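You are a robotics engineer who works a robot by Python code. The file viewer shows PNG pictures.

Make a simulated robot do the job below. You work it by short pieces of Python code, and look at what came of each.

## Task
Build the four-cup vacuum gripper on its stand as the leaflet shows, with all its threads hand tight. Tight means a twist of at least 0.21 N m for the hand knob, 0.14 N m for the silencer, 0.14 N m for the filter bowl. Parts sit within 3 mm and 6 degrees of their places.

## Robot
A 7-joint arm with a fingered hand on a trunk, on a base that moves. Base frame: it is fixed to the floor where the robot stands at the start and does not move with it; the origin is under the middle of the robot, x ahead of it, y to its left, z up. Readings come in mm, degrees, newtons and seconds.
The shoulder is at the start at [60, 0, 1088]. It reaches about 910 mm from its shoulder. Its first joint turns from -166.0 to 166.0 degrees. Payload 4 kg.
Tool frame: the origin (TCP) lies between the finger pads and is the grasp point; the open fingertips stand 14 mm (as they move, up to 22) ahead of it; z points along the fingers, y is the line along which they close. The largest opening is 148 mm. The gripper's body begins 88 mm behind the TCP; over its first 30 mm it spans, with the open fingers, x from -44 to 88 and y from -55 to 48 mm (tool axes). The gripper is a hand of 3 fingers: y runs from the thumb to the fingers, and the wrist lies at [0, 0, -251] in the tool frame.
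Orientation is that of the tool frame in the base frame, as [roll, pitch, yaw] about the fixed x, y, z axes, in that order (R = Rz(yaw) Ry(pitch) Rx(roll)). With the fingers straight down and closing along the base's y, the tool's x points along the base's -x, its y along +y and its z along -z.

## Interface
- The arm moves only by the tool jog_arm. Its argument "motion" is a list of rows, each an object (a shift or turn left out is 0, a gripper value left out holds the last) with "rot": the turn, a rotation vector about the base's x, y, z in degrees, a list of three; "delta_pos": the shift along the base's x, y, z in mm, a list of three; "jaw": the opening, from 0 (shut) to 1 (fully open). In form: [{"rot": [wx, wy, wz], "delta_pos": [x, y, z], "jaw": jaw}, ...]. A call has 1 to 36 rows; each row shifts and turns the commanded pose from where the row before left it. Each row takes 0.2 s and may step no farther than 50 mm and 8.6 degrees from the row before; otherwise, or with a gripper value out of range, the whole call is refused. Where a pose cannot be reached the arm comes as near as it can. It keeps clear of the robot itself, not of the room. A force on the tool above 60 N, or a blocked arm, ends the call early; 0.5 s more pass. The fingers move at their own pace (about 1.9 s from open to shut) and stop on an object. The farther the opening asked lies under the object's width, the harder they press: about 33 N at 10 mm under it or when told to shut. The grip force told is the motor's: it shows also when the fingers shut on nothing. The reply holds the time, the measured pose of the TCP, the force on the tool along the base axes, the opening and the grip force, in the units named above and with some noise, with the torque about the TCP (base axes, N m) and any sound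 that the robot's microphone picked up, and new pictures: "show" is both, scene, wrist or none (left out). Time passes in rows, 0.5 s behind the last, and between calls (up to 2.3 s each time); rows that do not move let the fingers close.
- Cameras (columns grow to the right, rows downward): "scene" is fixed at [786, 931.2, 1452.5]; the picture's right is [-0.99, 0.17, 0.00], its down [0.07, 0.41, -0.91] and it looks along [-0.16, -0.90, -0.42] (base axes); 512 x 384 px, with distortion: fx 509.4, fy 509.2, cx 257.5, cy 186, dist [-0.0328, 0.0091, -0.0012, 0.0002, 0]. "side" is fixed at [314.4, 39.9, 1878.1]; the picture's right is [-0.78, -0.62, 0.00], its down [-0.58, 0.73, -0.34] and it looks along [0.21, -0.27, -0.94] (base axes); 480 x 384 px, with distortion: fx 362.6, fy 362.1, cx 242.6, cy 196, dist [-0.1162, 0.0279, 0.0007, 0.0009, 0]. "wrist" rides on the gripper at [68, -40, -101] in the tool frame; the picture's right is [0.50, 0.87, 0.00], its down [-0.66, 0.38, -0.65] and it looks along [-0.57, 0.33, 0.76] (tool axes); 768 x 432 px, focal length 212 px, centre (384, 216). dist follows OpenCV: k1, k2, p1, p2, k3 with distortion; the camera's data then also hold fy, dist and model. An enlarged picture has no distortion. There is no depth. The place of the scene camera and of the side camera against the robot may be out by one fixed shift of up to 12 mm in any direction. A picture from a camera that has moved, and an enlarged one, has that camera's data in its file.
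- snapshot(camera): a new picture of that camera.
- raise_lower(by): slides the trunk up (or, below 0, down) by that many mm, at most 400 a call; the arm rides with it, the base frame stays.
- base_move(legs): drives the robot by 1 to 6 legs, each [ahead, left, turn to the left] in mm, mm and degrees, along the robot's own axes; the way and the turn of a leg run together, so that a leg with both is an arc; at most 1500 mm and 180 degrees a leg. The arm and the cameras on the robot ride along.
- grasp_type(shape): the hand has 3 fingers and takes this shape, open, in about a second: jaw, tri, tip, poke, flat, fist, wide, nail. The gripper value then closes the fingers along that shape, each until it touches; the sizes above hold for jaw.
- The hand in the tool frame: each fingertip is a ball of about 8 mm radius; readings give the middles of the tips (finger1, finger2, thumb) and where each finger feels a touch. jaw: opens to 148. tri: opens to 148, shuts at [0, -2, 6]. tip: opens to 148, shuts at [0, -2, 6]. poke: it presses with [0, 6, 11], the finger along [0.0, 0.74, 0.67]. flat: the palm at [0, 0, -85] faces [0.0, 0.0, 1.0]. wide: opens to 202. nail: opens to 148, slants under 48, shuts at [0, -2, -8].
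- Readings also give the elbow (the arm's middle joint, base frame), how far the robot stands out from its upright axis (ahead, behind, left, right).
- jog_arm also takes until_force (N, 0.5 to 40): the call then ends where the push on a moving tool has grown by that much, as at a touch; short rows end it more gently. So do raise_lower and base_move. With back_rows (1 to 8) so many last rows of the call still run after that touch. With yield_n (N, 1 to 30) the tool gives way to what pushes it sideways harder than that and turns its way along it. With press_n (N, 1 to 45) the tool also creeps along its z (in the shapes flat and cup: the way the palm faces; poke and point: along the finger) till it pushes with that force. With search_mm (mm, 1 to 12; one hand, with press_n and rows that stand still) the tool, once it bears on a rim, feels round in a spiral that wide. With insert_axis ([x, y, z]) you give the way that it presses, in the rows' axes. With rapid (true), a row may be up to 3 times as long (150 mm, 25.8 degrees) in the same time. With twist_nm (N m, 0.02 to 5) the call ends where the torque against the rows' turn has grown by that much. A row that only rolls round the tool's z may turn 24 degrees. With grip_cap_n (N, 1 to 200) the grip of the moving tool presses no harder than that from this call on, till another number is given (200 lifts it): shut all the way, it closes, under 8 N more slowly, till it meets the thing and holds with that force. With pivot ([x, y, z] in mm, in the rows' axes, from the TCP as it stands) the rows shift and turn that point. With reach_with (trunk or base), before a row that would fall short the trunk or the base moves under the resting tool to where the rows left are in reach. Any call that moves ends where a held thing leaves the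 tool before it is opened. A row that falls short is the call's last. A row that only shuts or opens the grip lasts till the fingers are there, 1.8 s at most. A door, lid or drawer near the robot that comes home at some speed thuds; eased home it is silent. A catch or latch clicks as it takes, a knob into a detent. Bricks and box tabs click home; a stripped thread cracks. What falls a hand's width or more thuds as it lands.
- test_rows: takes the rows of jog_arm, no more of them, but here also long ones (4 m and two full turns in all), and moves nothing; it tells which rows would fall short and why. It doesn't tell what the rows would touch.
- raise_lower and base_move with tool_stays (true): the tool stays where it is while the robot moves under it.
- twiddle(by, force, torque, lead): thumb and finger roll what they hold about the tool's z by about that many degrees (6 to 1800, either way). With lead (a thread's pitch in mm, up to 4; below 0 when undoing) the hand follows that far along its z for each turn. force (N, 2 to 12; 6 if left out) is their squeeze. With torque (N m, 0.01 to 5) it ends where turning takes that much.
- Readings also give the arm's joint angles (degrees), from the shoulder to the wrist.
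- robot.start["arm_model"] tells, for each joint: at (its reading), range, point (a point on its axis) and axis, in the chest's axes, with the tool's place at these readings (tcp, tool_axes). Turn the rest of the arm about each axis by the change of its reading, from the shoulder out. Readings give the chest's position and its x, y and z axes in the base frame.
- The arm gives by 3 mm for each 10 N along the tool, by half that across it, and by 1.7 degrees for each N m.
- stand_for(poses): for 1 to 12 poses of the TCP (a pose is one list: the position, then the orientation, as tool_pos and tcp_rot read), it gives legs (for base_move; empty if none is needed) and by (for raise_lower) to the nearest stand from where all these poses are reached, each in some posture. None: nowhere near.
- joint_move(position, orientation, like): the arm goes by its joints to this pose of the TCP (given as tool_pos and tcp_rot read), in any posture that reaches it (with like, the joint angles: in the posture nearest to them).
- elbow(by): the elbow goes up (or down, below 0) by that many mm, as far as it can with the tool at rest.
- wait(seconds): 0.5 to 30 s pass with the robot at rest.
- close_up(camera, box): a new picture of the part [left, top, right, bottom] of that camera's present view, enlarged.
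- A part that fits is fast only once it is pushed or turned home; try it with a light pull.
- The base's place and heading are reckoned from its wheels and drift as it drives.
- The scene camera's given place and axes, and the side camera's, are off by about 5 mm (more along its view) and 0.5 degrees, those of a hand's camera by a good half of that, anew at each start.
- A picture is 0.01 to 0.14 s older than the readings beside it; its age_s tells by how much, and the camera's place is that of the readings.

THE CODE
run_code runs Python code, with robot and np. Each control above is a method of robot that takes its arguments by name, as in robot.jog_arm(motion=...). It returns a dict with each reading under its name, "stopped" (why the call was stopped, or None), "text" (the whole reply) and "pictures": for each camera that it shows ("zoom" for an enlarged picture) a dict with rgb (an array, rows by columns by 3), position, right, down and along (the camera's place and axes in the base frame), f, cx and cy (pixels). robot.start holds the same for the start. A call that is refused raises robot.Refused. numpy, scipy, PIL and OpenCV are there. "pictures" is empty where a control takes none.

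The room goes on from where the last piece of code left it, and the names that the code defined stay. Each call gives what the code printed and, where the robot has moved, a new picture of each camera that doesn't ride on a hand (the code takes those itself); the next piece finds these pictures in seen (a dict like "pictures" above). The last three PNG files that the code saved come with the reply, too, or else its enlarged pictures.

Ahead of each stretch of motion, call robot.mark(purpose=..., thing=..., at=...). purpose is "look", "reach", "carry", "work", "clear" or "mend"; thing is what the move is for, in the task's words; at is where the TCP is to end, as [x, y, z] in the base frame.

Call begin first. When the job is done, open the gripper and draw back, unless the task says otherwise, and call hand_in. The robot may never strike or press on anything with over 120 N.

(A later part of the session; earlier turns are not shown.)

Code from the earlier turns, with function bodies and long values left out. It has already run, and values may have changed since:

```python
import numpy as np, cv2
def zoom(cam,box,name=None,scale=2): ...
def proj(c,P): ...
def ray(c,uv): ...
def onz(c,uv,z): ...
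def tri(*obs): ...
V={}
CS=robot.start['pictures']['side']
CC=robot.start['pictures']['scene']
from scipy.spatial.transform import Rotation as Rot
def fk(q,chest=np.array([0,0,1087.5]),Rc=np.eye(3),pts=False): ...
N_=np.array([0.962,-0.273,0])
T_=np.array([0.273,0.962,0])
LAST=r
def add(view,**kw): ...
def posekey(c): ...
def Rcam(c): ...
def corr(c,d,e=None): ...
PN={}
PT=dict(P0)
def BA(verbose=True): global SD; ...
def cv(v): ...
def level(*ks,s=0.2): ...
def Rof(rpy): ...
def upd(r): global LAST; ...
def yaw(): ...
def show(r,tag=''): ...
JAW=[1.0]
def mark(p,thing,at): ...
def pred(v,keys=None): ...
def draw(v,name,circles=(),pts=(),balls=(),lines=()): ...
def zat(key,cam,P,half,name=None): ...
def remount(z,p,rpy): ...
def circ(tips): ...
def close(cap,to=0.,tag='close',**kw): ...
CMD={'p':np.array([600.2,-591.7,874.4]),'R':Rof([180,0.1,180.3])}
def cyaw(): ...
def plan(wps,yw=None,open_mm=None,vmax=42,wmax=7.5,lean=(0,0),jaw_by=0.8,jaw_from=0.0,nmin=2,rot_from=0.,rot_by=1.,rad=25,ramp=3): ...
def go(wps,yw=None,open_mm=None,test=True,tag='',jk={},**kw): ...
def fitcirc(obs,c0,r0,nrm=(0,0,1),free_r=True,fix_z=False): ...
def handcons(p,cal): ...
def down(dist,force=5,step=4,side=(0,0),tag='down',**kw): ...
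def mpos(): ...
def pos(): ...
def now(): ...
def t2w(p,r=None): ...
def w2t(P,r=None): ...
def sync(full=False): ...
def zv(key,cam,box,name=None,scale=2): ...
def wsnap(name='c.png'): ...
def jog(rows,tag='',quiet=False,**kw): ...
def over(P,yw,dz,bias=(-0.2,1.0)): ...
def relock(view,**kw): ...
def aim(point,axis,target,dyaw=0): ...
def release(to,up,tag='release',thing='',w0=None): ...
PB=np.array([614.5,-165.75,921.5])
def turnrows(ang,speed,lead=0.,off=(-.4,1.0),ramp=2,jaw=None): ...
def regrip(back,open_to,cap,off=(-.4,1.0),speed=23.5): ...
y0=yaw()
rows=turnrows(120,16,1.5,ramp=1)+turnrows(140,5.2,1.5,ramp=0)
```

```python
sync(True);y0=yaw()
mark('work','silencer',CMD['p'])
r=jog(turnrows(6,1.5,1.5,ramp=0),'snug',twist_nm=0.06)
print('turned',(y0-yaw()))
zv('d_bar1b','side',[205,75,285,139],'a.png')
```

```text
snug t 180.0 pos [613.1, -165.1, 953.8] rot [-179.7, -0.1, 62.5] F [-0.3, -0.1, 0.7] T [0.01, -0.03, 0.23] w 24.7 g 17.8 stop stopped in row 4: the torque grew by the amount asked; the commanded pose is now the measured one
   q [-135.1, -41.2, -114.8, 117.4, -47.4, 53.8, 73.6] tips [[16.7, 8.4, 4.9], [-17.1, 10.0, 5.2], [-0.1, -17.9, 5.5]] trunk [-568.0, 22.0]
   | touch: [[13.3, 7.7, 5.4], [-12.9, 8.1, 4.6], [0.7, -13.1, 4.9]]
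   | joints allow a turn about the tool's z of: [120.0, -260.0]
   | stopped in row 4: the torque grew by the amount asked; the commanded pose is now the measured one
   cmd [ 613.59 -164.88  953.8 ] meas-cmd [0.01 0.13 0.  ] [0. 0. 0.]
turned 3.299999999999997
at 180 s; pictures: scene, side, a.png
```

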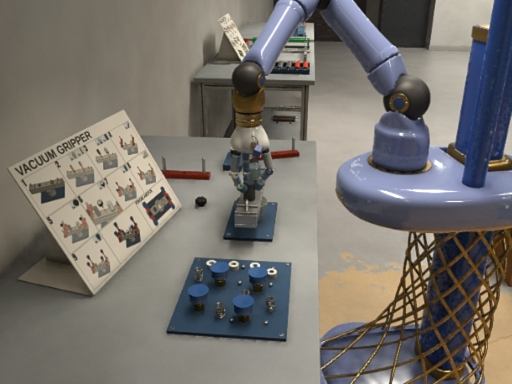

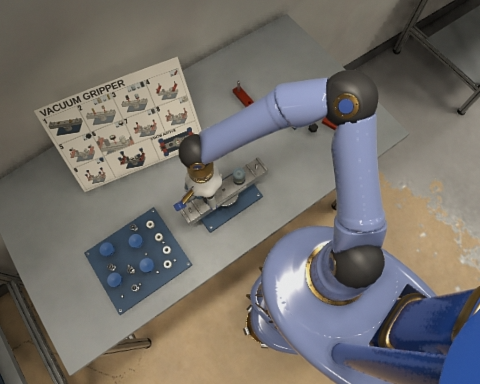

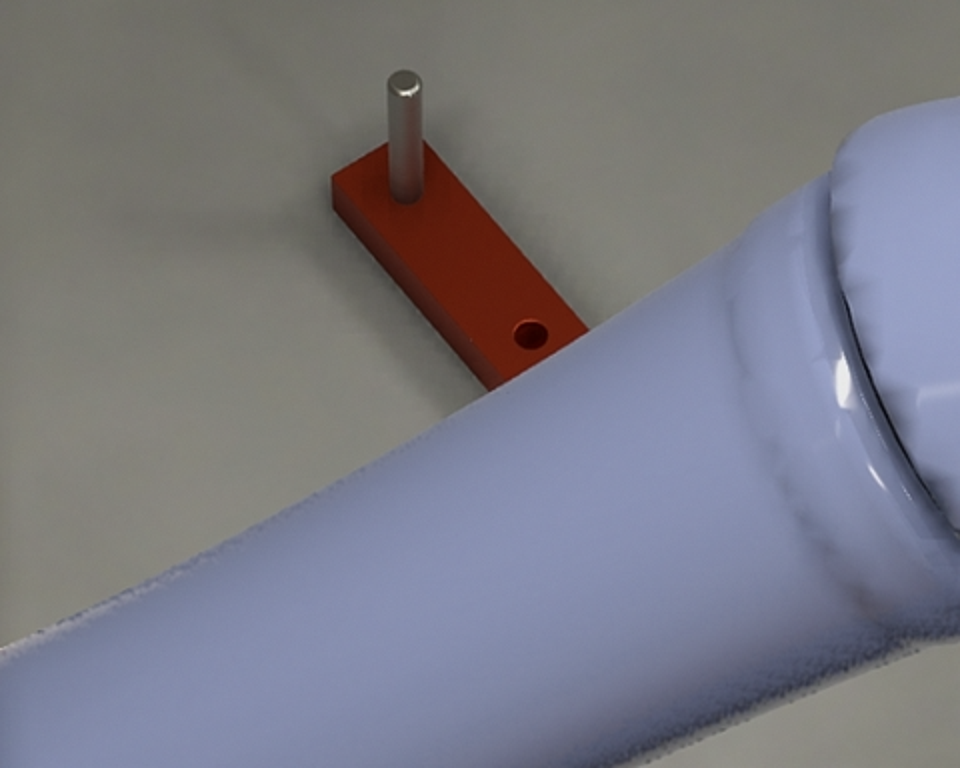

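```python
a=PT['studL']-PT['studR'];a[2]=0;Tm=a/np.linalg.norm(a);Nm=np.array([Tm[1],-Tm[0],0]);print('manifold dir',np.degrees(np.arctan2(Nm[1],Nm[0])),np.linalg.norm(a))
def loc(P,o): return np.array([(P-o)@Nm,(P-o)@Tm,P[2]])
for uv in [(1153,153),(1207,158),(1473,186),(1078,470),(1335,556)]: print('base',loc(onz(cv('w5a'),uv,914.3),PT['studL']))
for a_,b_2 in [((1163,172),(634,301)),((1500,206),(620,389))]:
    P,res=tri((cv('w5a'),a_),(cv('c_man'),b_2));print('rib top',loc(P,PT['studL']),res)
for v,h_,p1,p2,cs in [('d_bar1','b1h','b1p1','b1p2',[(332,177),(652,552),(735,501)]),('d_bar2','b2h','b2p1','b2p2',[(317,184),(267,257),(760,530),(809,454)])]:
    ax=PT[p1]-PT[p2];L=np.linalg.norm(ax);ax/=L;sx=np.array([-ax[1],ax[0],0]);print(h_,PT[h_],(PT[p1]+PT[p2])/2,L,np.degrees(np.arctan2(ax[1],ax[0])))
    for uv in cs:
        P=onz(cv(v),uv,PT[h_][2])-PT[h_];print('  ',P@ax,P@sx)
print(tri((cv('d_bar1'),(653,580)),(cv('c_bar'),(770,420))))
print(tri((cv('d_bar1'),(652,552)),(cv('c_bar'),(768,366))))
for k in ('knobA','knobB','gauge'):print(k,PT[k])
```

```text
manifold dir -15.571414867025746 229.7097474594986
base [-24.8  -21.09 914.3 ]
base [-24.87 -15.01 914.3 ]
base [-24.87  15.43 914.3 ]
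base [ 14.96 -20.09 914.3 ]
base [ 24.22  16.85 914.3 ]
rib top [-24.24 -20.6  918.34] [np.float64(0.022159436231774163), np.float64(0.022159436231630324)]
rib top [-24.91  17.08 918.64] [np.float64(0.44240746520204177), np.float64(0.4424074652019978)]
b1h [ 760.18 -538.39  838.65] [ 760.18 -537.97  888.1 ] 123.56541101716381 -15.59696810885259
   78.48406654435986 15.509416069827777
   -79.56068373210573 15.28877017962807
   -79.89879144913141 -14.051466781392556
b2h [ 446.15 -657.7   838.65] [ 446.12 -657.56  888.06] 123.5930114350371 4.723975199726915
   79.2059577264719 -14.444471749334456
   79.11427709235284 15.048743110354105
   -79.63779545679635 15.27021746483719
   -79.96195113561699 -14.160356234030868
(array([ 687.22, -503.23,  823.08]), [np.float64(0.009276441712219152), np.float64(0.009276441712044847)])
(array([ 687.42, -502.13,  838.71]), [np.float64(0.2177021750890078), np.float64(0.21770217508910628)])
knobA [ 723.08 -334.    844.71]
knobB [ 532.71 -594.8   844.51]
gauge [ 584.42 -649.37  867.05]
at 180 s; pictures: none, as the robot has not moved
```

```python
CSb=dict(CS,cam='side');CCb=dict(CC,cam='scene')
for a_,b_2 in [((206,143),(181,207)),((178,57),(124,110)),((84,191),(93,295)),((35,111),(8,168))]:
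    P,res=tri((cv(CSb),a_),(cv(CCb),b_2));print(P,P@N_,P@T_,res)
YL=-15.58
b1=(PT['b1p1']+PT['b1p2'])/2;b1[2]=838.65;b1[:2]=(b1[:2]+PT['b1h'][:2])/2
h=over(b1,YL,62,bias=(0,-7.4));print(h)
JAW[0]=25/148
r=release(42,32,thing='silencer')
mark('reach','red cross bar',h)
r=go([[628,-195,998],[700,-420,985],h+[-5,10,45],h],YL,68,rot_by=.9)
if r:
    zat('w27','wrist',b1,190);draw('w27','a.png',pts=[PT[k] for k in ('b1h','b1p1','b1p2')])
    zat('s27','scene',b1+[0,0,30],50);draw('s27','b.png',pts=[PT[k] for k in ('b1h','b1p1','b1p2')]+[t2w(t) for t in LAST['fingertips']])
```

```text
[ 778.86 -331.3   824.11] 839.7122485383312 -106.08366939138163 [np.float64(0.20156142617962536), np.float64(0.20156142617960338)]
[ 908.19 -397.23 1085.59] 982.1215583151006 -134.19839041509925 [np.float64(0.3455004502199546), np.float64(0.34550045021972875)]
[970.95  43.86 828.62] 922.0776233839102 307.2639569643473 [np.float64(1.6054506582709316), np.float64(1.605450658270721)]
[1100.26  -26.23 1085.87] 1065.6091914550097 275.1411881588418 [np.float64(0.9111764443073336), np.float64(0.911176444307151)]
[ 758.19 -545.31  900.65]
release t 182.1 pos [612.8, -165.9, 983.5] rot [-179.7, -0.1, 62.4] F [0.2, -0.3, -0.1] T [-0.02, 0.01, 0.0] w 42.0 g 0.2 stop None
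   q [-132.2, -38.6, -110.6, 116.0, -43.4, 57.3, 71.0] tips [[24.7, 14.1, 6.4], [-25.1, 14.4, 5.8], [-0.2, -28.9, 6.0]] trunk [-568.0, 22.0]
   | joints allow a turn about the tool's z of: [120.0, -260.0]
   cmd [ 613.59 -164.88  985.8 ] meas-cmd [-0.29 -0.67 -2.3 ] [ 0.  -0.  -0.1]
 t 185.5 pos [756.3, -545.2, 901.8] rot [-179.9, 0.1, -15.5] F [0.2, 0.1, 0.2] T [-0.02, 0.02, 0.03] w 67.2 g 0.1 stop None
   q [-131.1, -74.3, -128.3, 44.4, -50.7, 77.3, 90.6] tips [[36.3, 21.2, 6.5], [-36.6, 21.2, 5.5], [-0.1, -42.0, 6.1]] trunk [-568.0, 22.0]
   | joints allow a turn about the tool's z of: [80.0, -260.0]
   cmd [ 758.19 -545.31  900.65] meas-cmd [-1.39  0.46  1.15] [0.12 0.07 0.08]
at 185 s; pictures: scene, side, a.png, b.png
```

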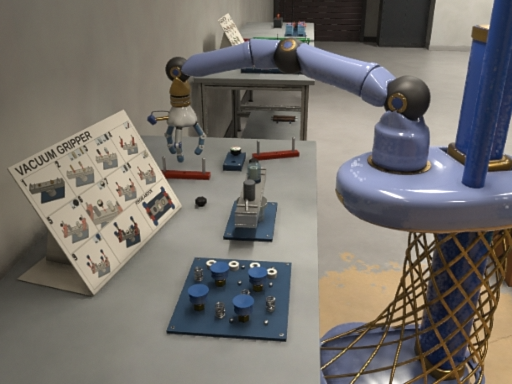

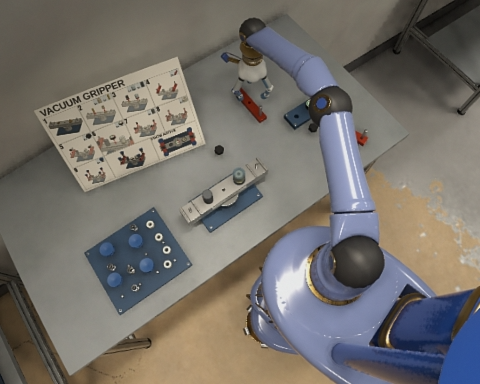

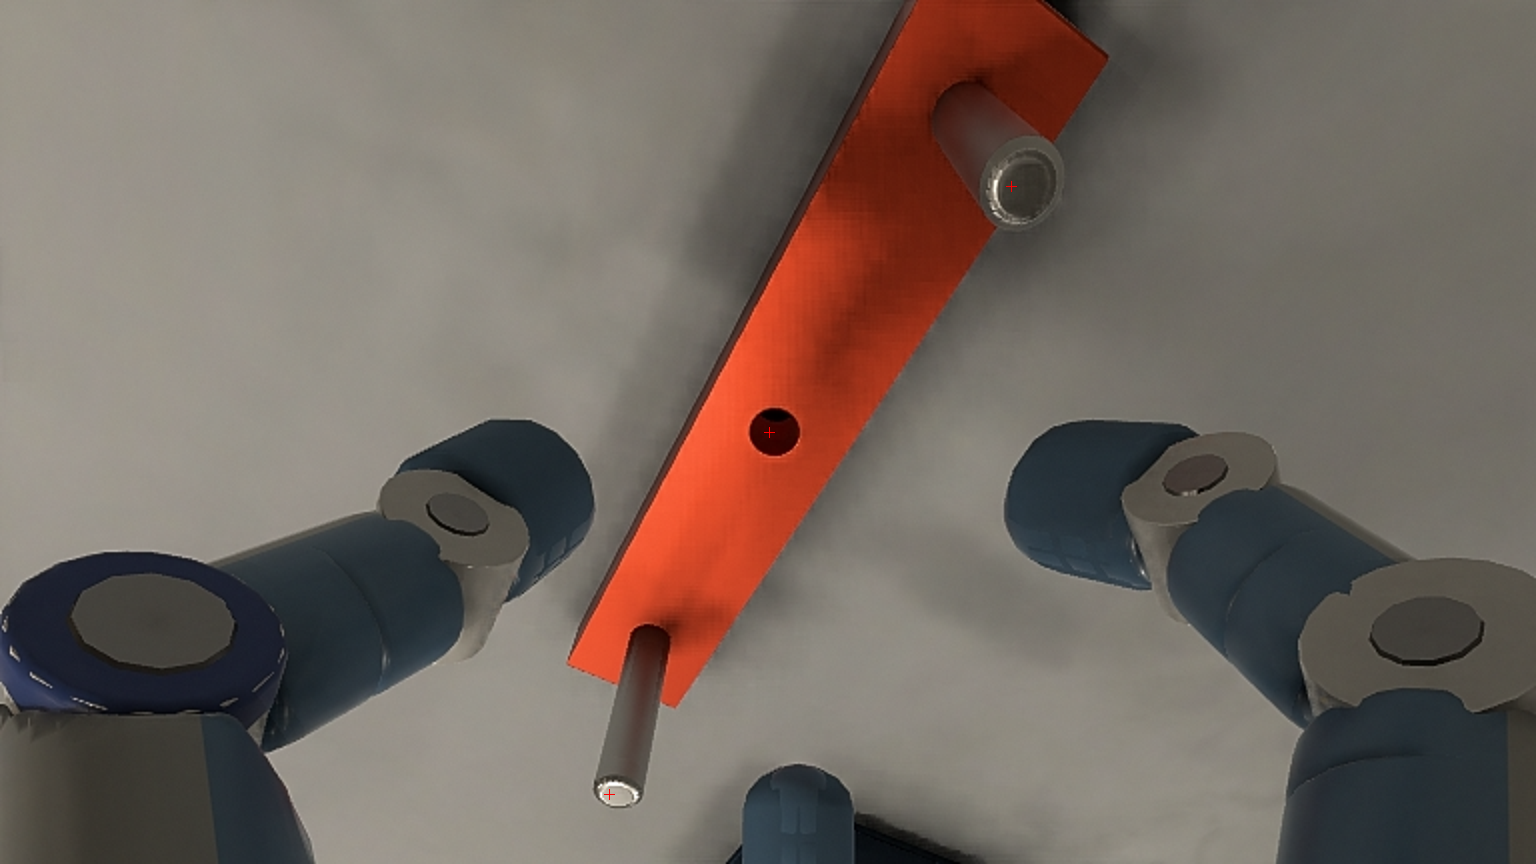

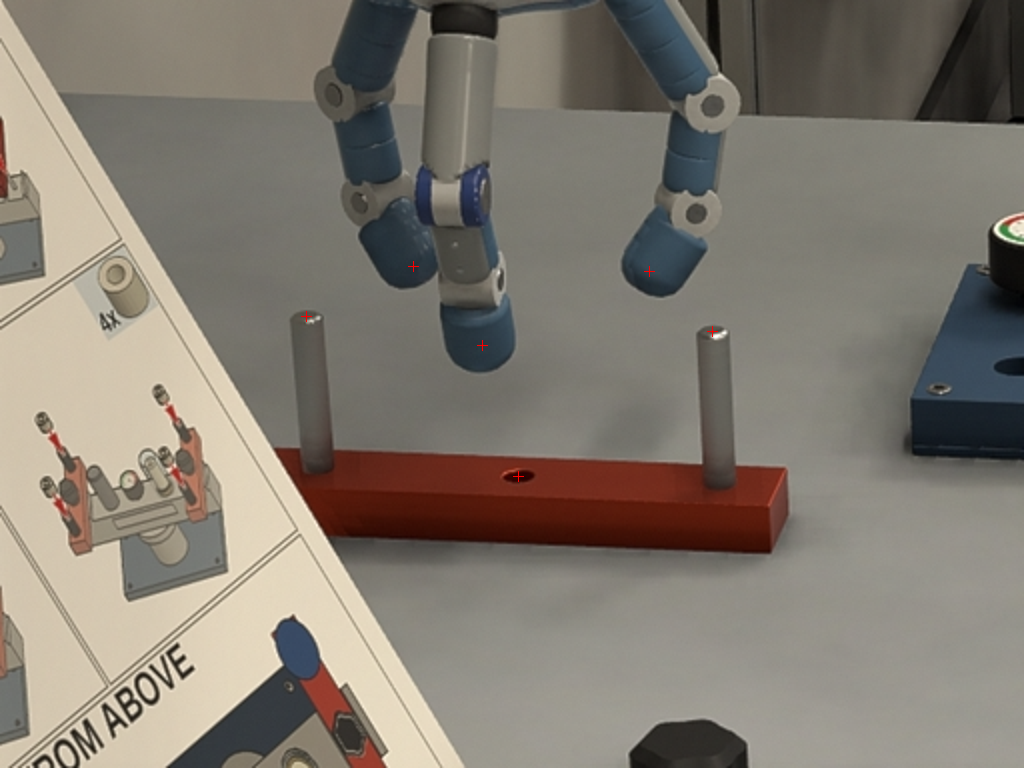

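```python
add('w27',b1h=(775,432),b1p1=(1024,186),b1p2=(618,795))
add('w17',ghole=(1219,267),studR=(175,268))
add('w11',elem=(769,431),blk_s2=(85,249))
BA()
sh=Rcam(V['w27'])@PN[posekey(V['w27'])][:3];print('shift',sh)
for k in ('b1h','b1p1','b1p2','studL','studR','ghole'):print(k,PT[k],SD[k])
true=pos()+sh;print('true',true,'cmd',CMD['p'])
CMD['p']=true.copy()
b1=(PT['b1p1']+PT['b1p2'])/2;b1[2]=PT['b1h'][2];b1[:2]=(b1[:2]+PT['b1h'][:2])/2
g=over(b1,YL,-4.3+6,bias=(0,-7.4));print(g)
mark('reach','red cross bar',g)
r=go([g],YL,64,vmax=18)
zat('s28','scene',b1+[0,0,10],43);draw('s28','b.png',pts=[t2w(t) for t in LAST['fingertips']])
zat('w28','wrist',b1,150,'a.png')
```

```text
cost 54.15420549714314 n 415 177
{'scene': array([ 0.07, -1.14, -0.63,  0.19,  0.  , -0.01]), 'side': array([-6.74, -0.58, -4.1 ,  0.28, -0.18, -0.13]), 'wrist': array([-0.97, -1.23, -0.25, -0.12,  0.04, -0.14])} [0.27 1.86 2.13 0.06 0.06 0.06]
  res w1c studL [-0.52  0.86]
  res w2b ghole [ 0.85 -0.8 ]
  res w2b tr_s2 [ 0.59 -0.68]
  res w2b sp4 [-1.59 -0.66]
shift [-0.11  0.52 -0.1 ]
b1h [ 760.4  -538.71  838.41] [0.3  0.3  2.85]
b1p1 [ 819.96 -554.99  887.85] [0.31 0.32 2.85]
b1p2 [ 700.83 -521.85  887.89] [0.29 0.3  2.84]
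studL [ 631.1  -108.36  941.03] [0.49 0.43 2.82]
studR [ 569.52 -329.62  941.13] [0.31 0.31 2.82]
ghole [ 601.19 -216.01  913.97] [0.39 0.34 2.83]
true [ 757.67 -544.65  900.89] cmd [ 758.19 -545.31  900.65]
[ 758.41 -545.69  840.11]
test: would fall short: row 14, 15, 16, 17, 18, 19, 20, 21, 22, 23, 24, 25, 26, 27, 28, 29, 30, 31, 32, 33, 34, 35, 36 (row 14: joint 3, 7 at its end (1 is at the shoulder); short by 2.0 mm and 4.0 degrees; another posture of the arm reaches the last pose; with reach_with the robot looks for a place from which the rows are in reach)
fingertips at the last pose, as now bent (base frame): [[778.0, -509.0, 852.0], [779.0, -581.0, 852.0], [715.0, -546.0, 852.0]]
at 185 s; pictures: scene, side, b.png, a.png
```

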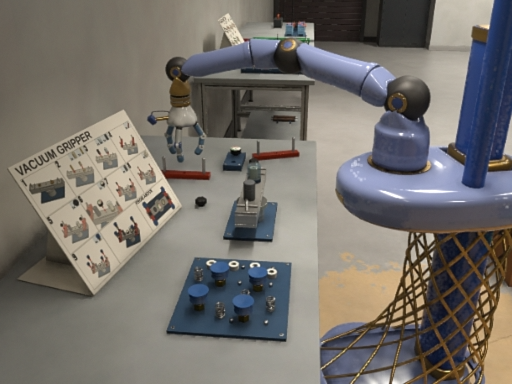

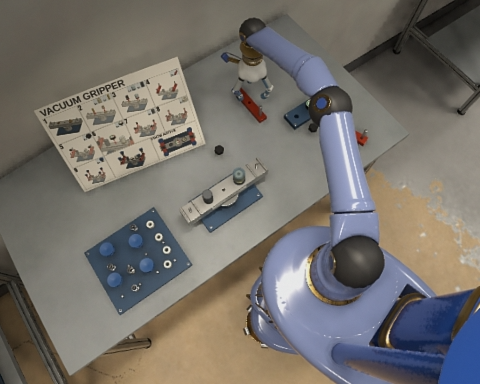

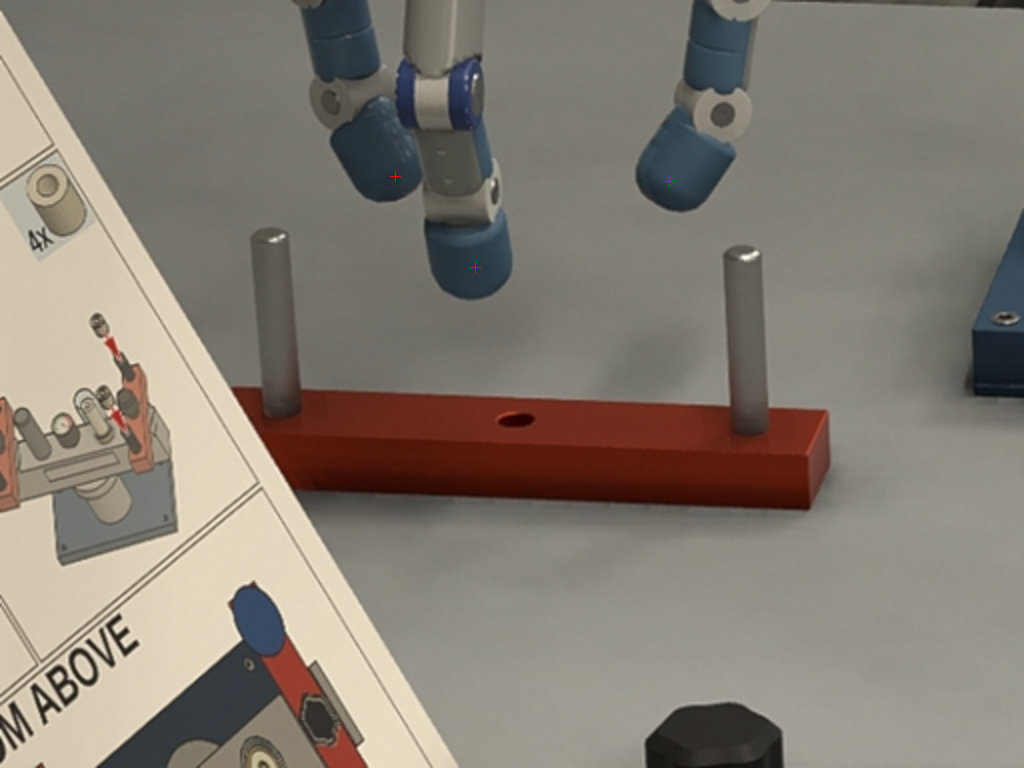

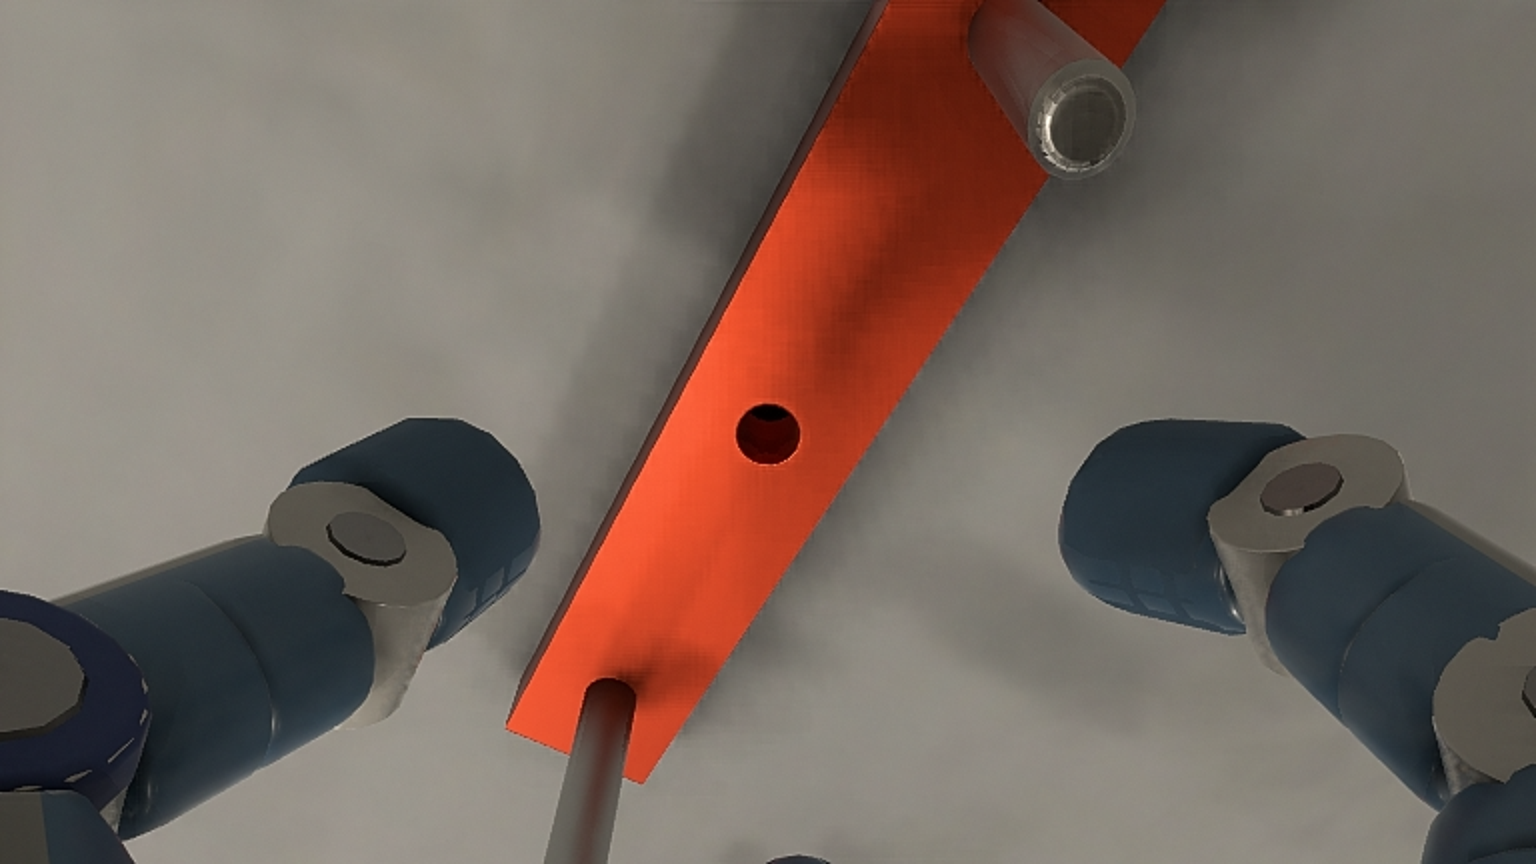

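```python
def cyaw(): return (CMD['R'].as_euler('xyz',degrees=True)[2]+50)%360-50
def yaw(): return (LAST['tcp_rot'][2]+50)%360-50
r=go([g],YL,64,vmax=18)
zat('s28','scene',b1+[0,0,10],43);draw('s28','b.png',pts=[t2w(t) for t in LAST['fingertips']])
zat('w28','wrist',b1,150);draw('w28','a.png',pts=[PT[k] for k in ('b1h','b1p1','b1p2')])
```

```text
t 187.0 pos [759.0, -547.2, 838.4] rot [-179.9, 0.1, -15.5] F [-0.6, -0.1, 0.4] T [0.03, -0.01, 0.02] w 63.4 g 0.0 stop None
   q [-132.2, -80.5, -129.6, 41.8, -52.6, 73.0, 90.0] tips [[33.8, 20.3, 5.7], [-33.9, 20.1, 6.5], [-0.2, -40.0, 6.0]] trunk [-568.0, 22.0]
   | joints allow a turn about the tool's z of: [80.0, -260.0]
   cmd [ 758.41 -545.69  840.11] meas-cmd [ 1.09 -1.16 -1.71] [0.12 0.07 0.08]
at 187 s; pictures: scene, side, b.png, a.png
```

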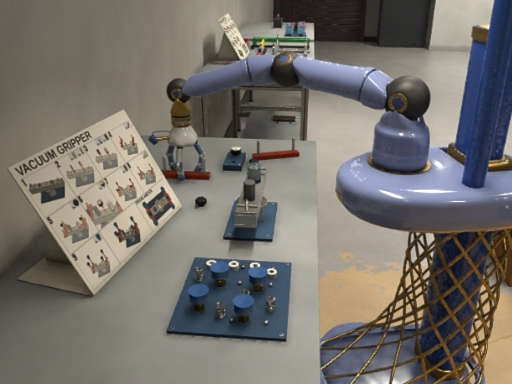

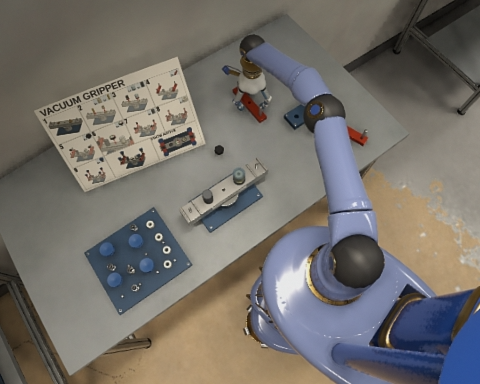

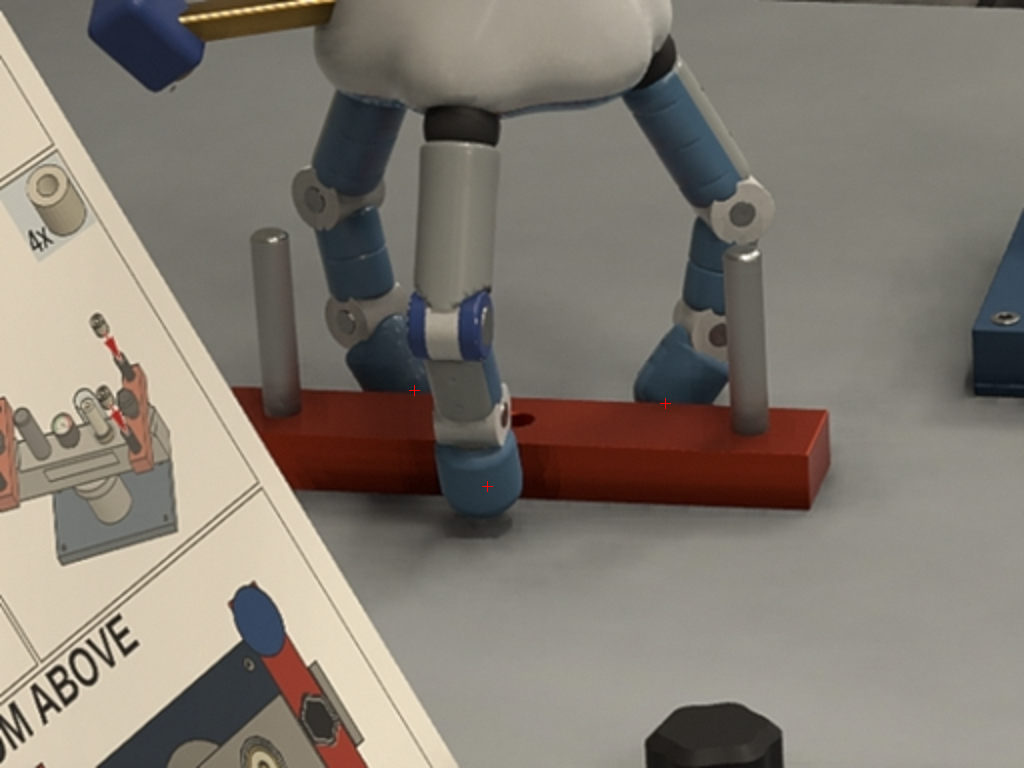

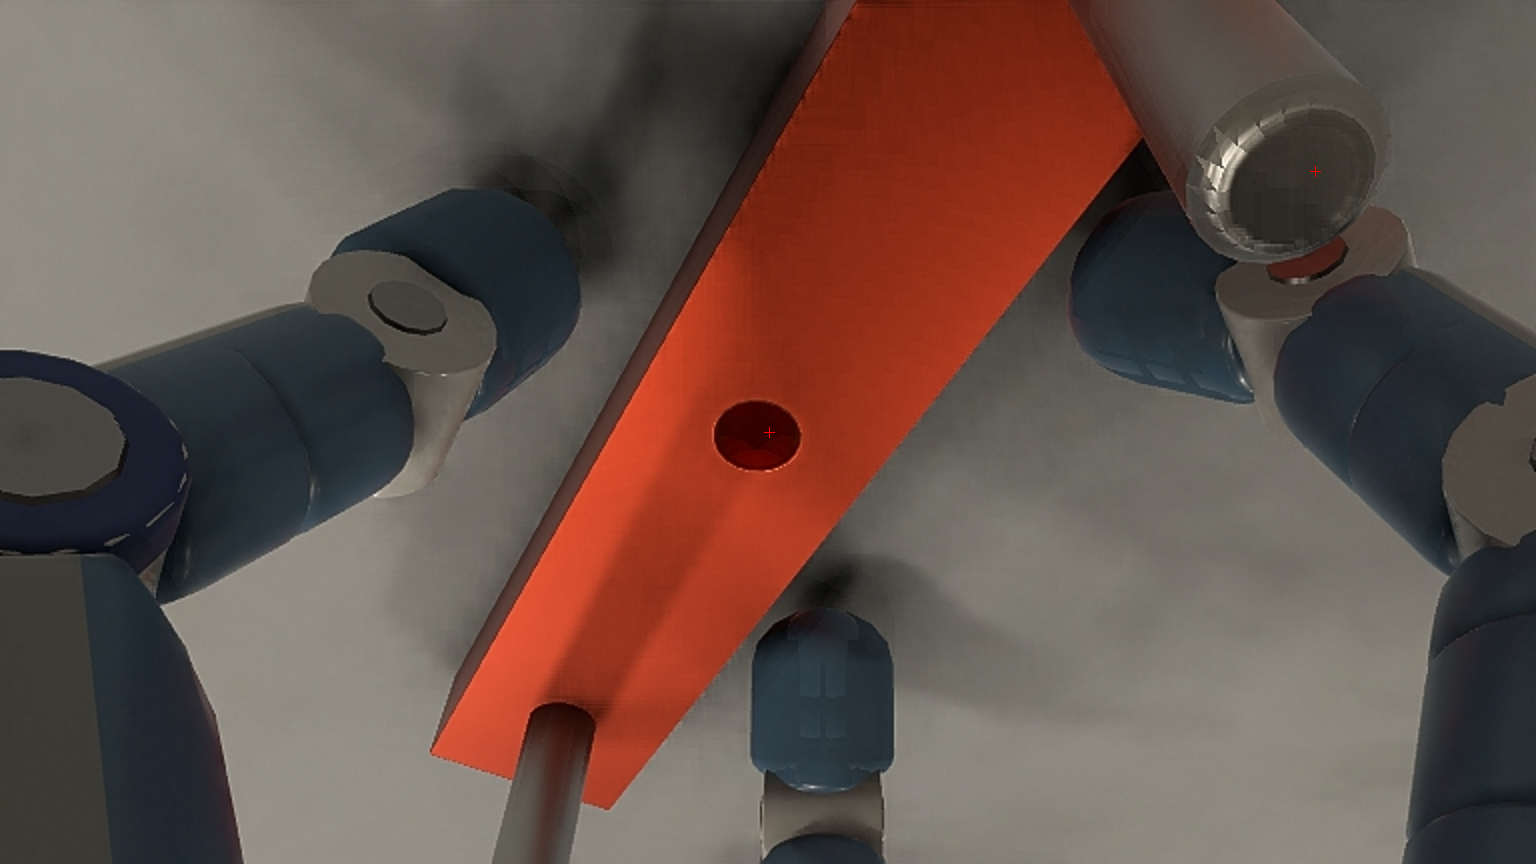

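```python
print(relock('w28',b1h=(757,436),b1p1=(1296,182)))
r=jog([{'jaw':0.},{'jaw':0.}],'close',grip_cap_n=22)
zat('s29','scene',b1+[0,0,10],43);draw('s29','b.png',pts=[t2w(t) for t in LAST['fingertips']])
zat('w29','wrist',b1,150,'a.png')
```

```text
relock shift [ 0.48 -1.03 -0.61] res [ 0.2   0.09 -0.1  -0.12]
[ 0.48 -1.03 -0.61]
close t 188.7 pos [758.8, -547.3, 838.7] rot [-179.9, 0.1, -15.5] F [0.3, -0.3, 0.8] T [0.02, 0.03, 0.0] w 40.4 g 19.6 stop None
   q [-132.2, -80.5, -129.6, 42.0, -52.7, 72.9, 90.1] tips [[24.3, 14.1, 6.1], [-19.6, 11.5, 5.9], [-0.2, -30.7, 6.2]] trunk [-568.0, 22.0]
   | mean force: [-0.05, 0.14, 0.08]
   | touch: [-, [-19.0, 6.9, 6.1], [-0.2, -24.5, 5.7]]
   | joints allow a turn about the tool's z of: [80.0, -260.0]
   cmd [ 758.41 -545.69  840.11] meas-cmd [ 0.89 -1.26 -1.41] [0.12 0.07 0.08]
at 189 s; pictures: scene, side, b.png, a.png
```

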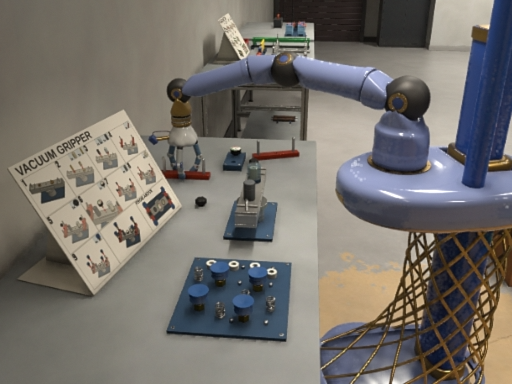

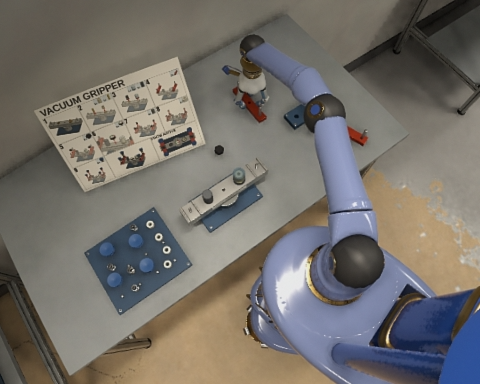

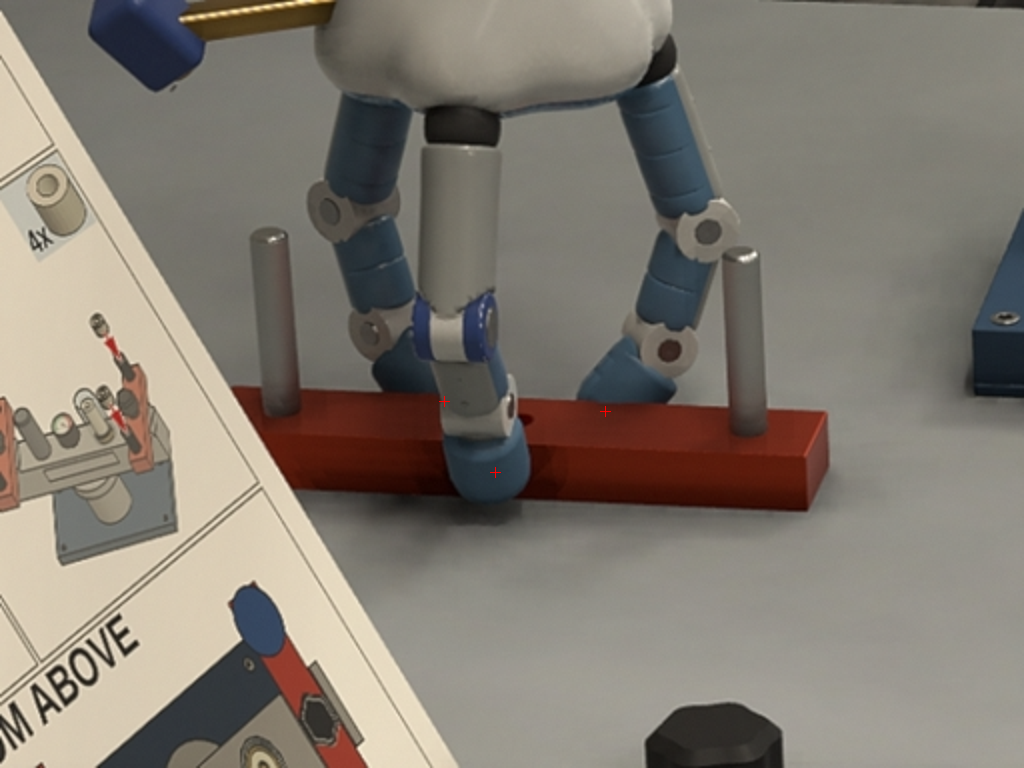

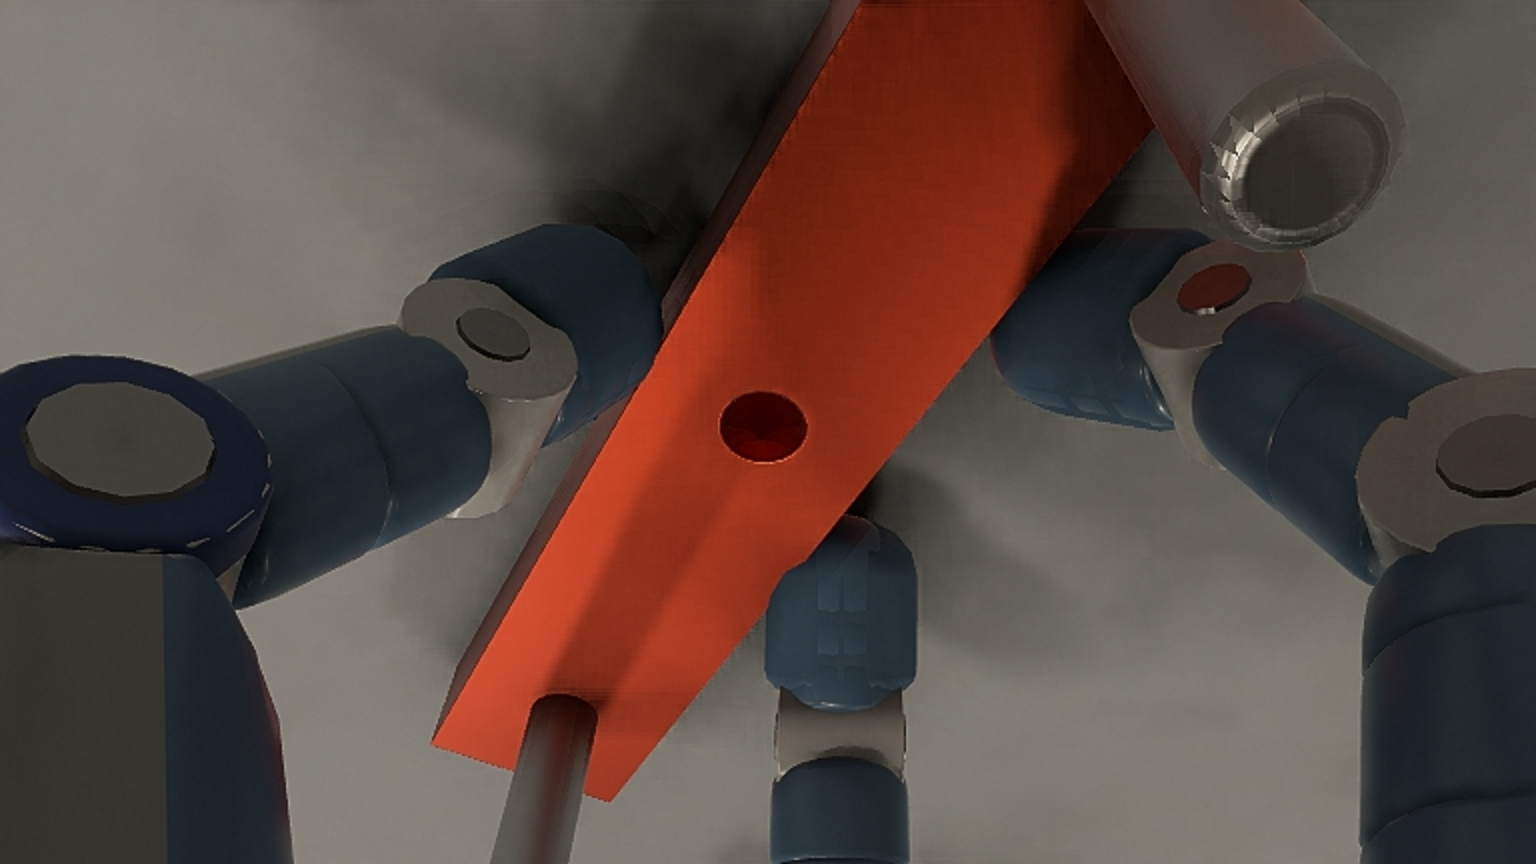

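```python
CMD['p']+=[.6,-1.2,-1.0]
mark('carry','red cross bar',CMD['p']+[0,0,20])
r=jog([{'jaw':0.},{'jaw':0.},{'delta_pos':[0,0,3]},{'delta_pos':[0,0,6]},{'delta_pos':[0,0,8]},{'delta_pos':[0,0,5]}],'lift')
zat('s30','scene',b1+[0,0,30],43,'b.png')
zat('w30','wrist',b1+[0,0,22],150,'a.png')
```

```text
lift t 190.3 pos [758.6, -546.9, 861.1] rot [180.0, 0.1, -15.5] F [0.5, 0.1, -2.5] T [-0.03, 0.04, -0.02] w 33.6 g 22.4 stop None
   q [-131.7, -78.3, -128.9, 43.0, -52.3, 74.4, 90.4] tips [[7.3, 10.8, 1.3], [-3.9, 11.0, 0.8], [0.1, -28.4, 4.7]] trunk [-568.0, 22.0]
   | touch: [[5.0, 7.5, 5.8], [-2.0, 8.4, 6.8], [-0.5, -24.0, 5.8]]
   | joints allow a turn about the tool's z of: [80.0, -260.0]
   cmd [ 759.01 -546.89  861.11] meas-cmd [ 0.09  0.34 -0.01] [0.03 0.1  0.08]
at 190 s; pictures: scene, side, b.png, a.png
```

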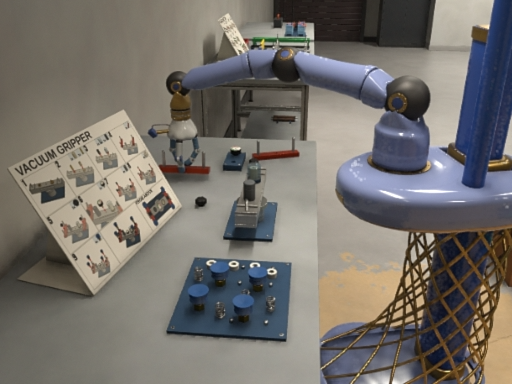

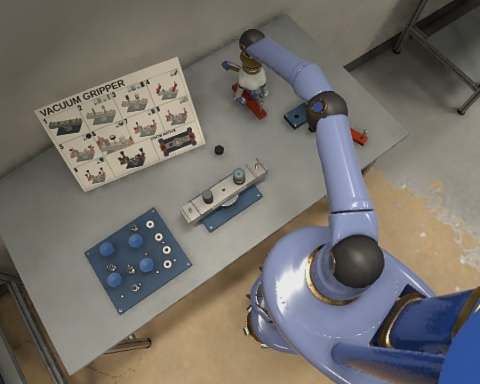

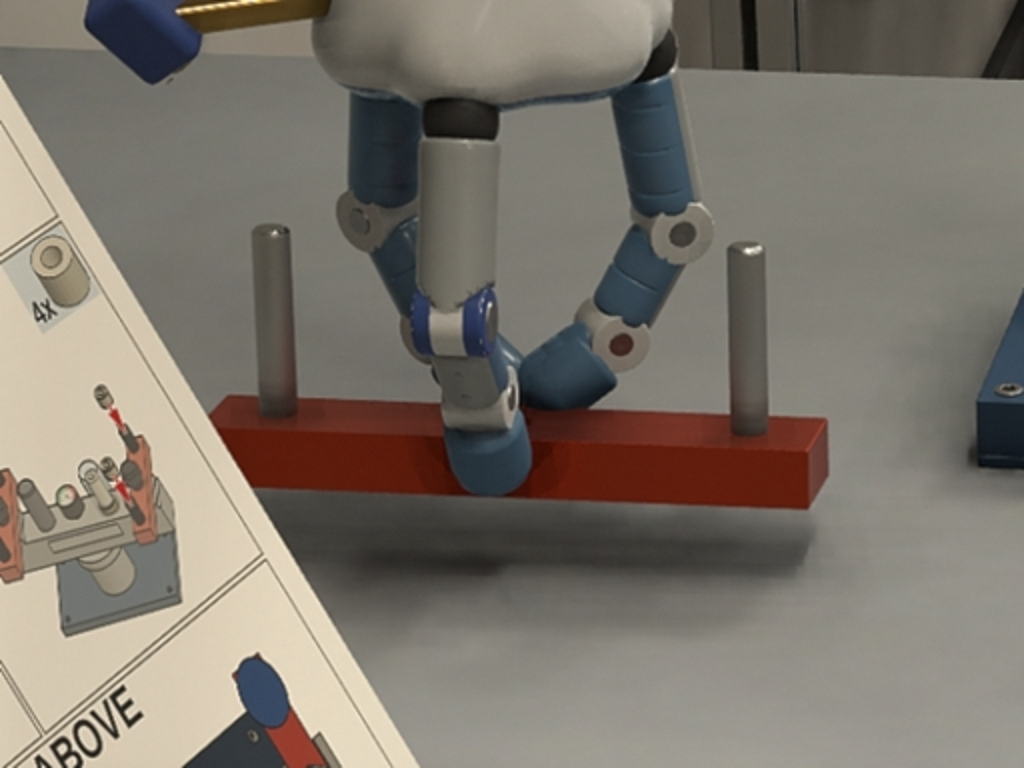

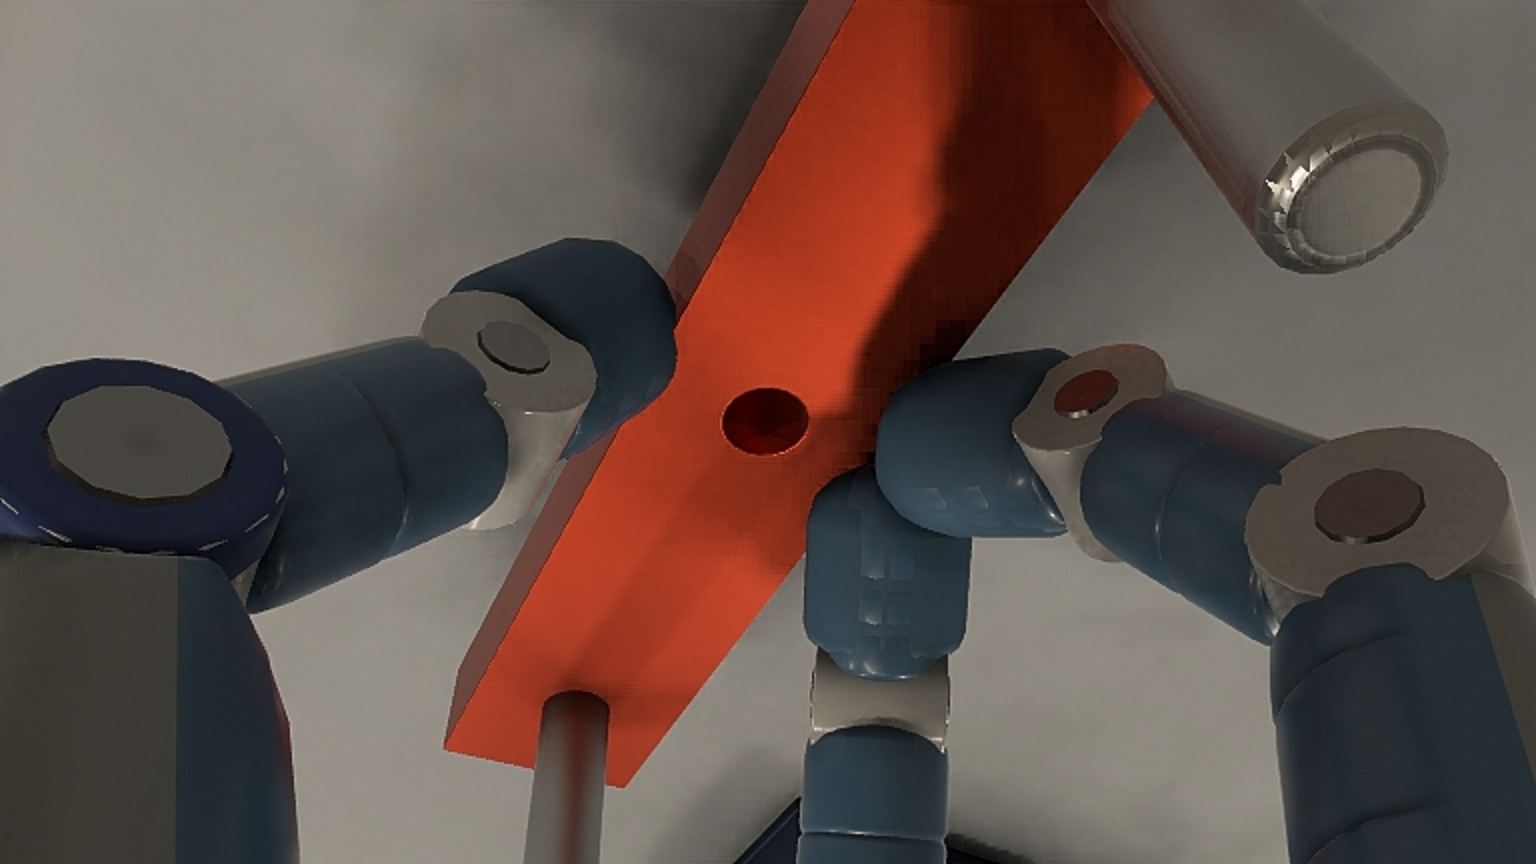

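```python
mark('mend','red cross bar',CMD['p']-[0,0,22])
rows=[{'delta_pos':[0,0,-d]} for d in (4,5,5,3,1.5,1.5,1,1,1,1)]
r=jog(rows,'set down',until_force=3.5)
zat('s31','scene',b1+[0,0,10],43,'c.png')
r=jog([{'jaw':48/148},{'jaw':62/148}],'open')
zat('s32','scene',b1+[0,0,10],43);draw('s32','b.png',pts=[t2w(t) for t in LAST['fingertips']]+[PT[k] for k in ('b1h','b1p1','b1p2')])
zat('w32','wrist',b1,150);draw('w32','a.png',pts=[PT[k] for k in ('b1h','b1p1','b1p2')])
```

```text
set down t 192.4 pos [758.8, -547.5, 842.0] rot [-179.9, 0.1, -15.5] F [-0.7, -0.1, -1.6] T [-0.05, 0.04, -0.03] w 33.6 g 22.2 stop stopped in row 8: the force on the tool changed by as much as was asked; the commanded pose now lies on the row's line, as far along as the tool got
   q [-132.0, -80.2, -129.3, 42.2, -52.8, 73.1, 90.2] tips [[7.3, 10.8, 1.3], [-3.9, 11.0, 0.8], [0.0, -28.0, 4.8]] trunk [-567.0, 23.0]
   | touch: [[4.7, 7.8, 6.4], [-2.2, 7.6, 6.6], [0.8, -23.7, 5.8]]
   | joints allow a turn about the tool's z of: [80.0, -260.0]
   | stopped in row 8: the force on the tool changed by as much as was asked; the commanded pose now lies on the row's line, as far along as the tool got
   cmd [ 759.01 -546.89  842.  ] meas-cmd [ 0.29 -0.26  0.  ] [0.12 0.07 0.08]
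open t 194.0 pos [759.0, -547.4, 841.8] rot [-179.9, 0.1, -15.5] F [0.5, 0.2, 0.1] T [0.0, -0.01, 0.0] w 62.1 g 0.1 stop None
   q [-132.1, -80.3, -129.3, 42.0, -52.8, 73.1, 90.1] tips [[33.4, 20.3, 5.3], [-33.7, 19.5, 5.9], [0.7, -38.2, 6.3]] trunk [-567.0, 23.0]
   | mean force: [0.04, 0.07, -0.23]
   | joints allow a turn about the tool's z of: [80.0, -260.0]
   cmd [ 759.01 -546.89  842.  ] meas-cmd [ 0.49 -0.16 -0.2 ] [0.12 0.07 0.08]
at 194 s; pictures: scene, side, c.png, b.png, a.png
```

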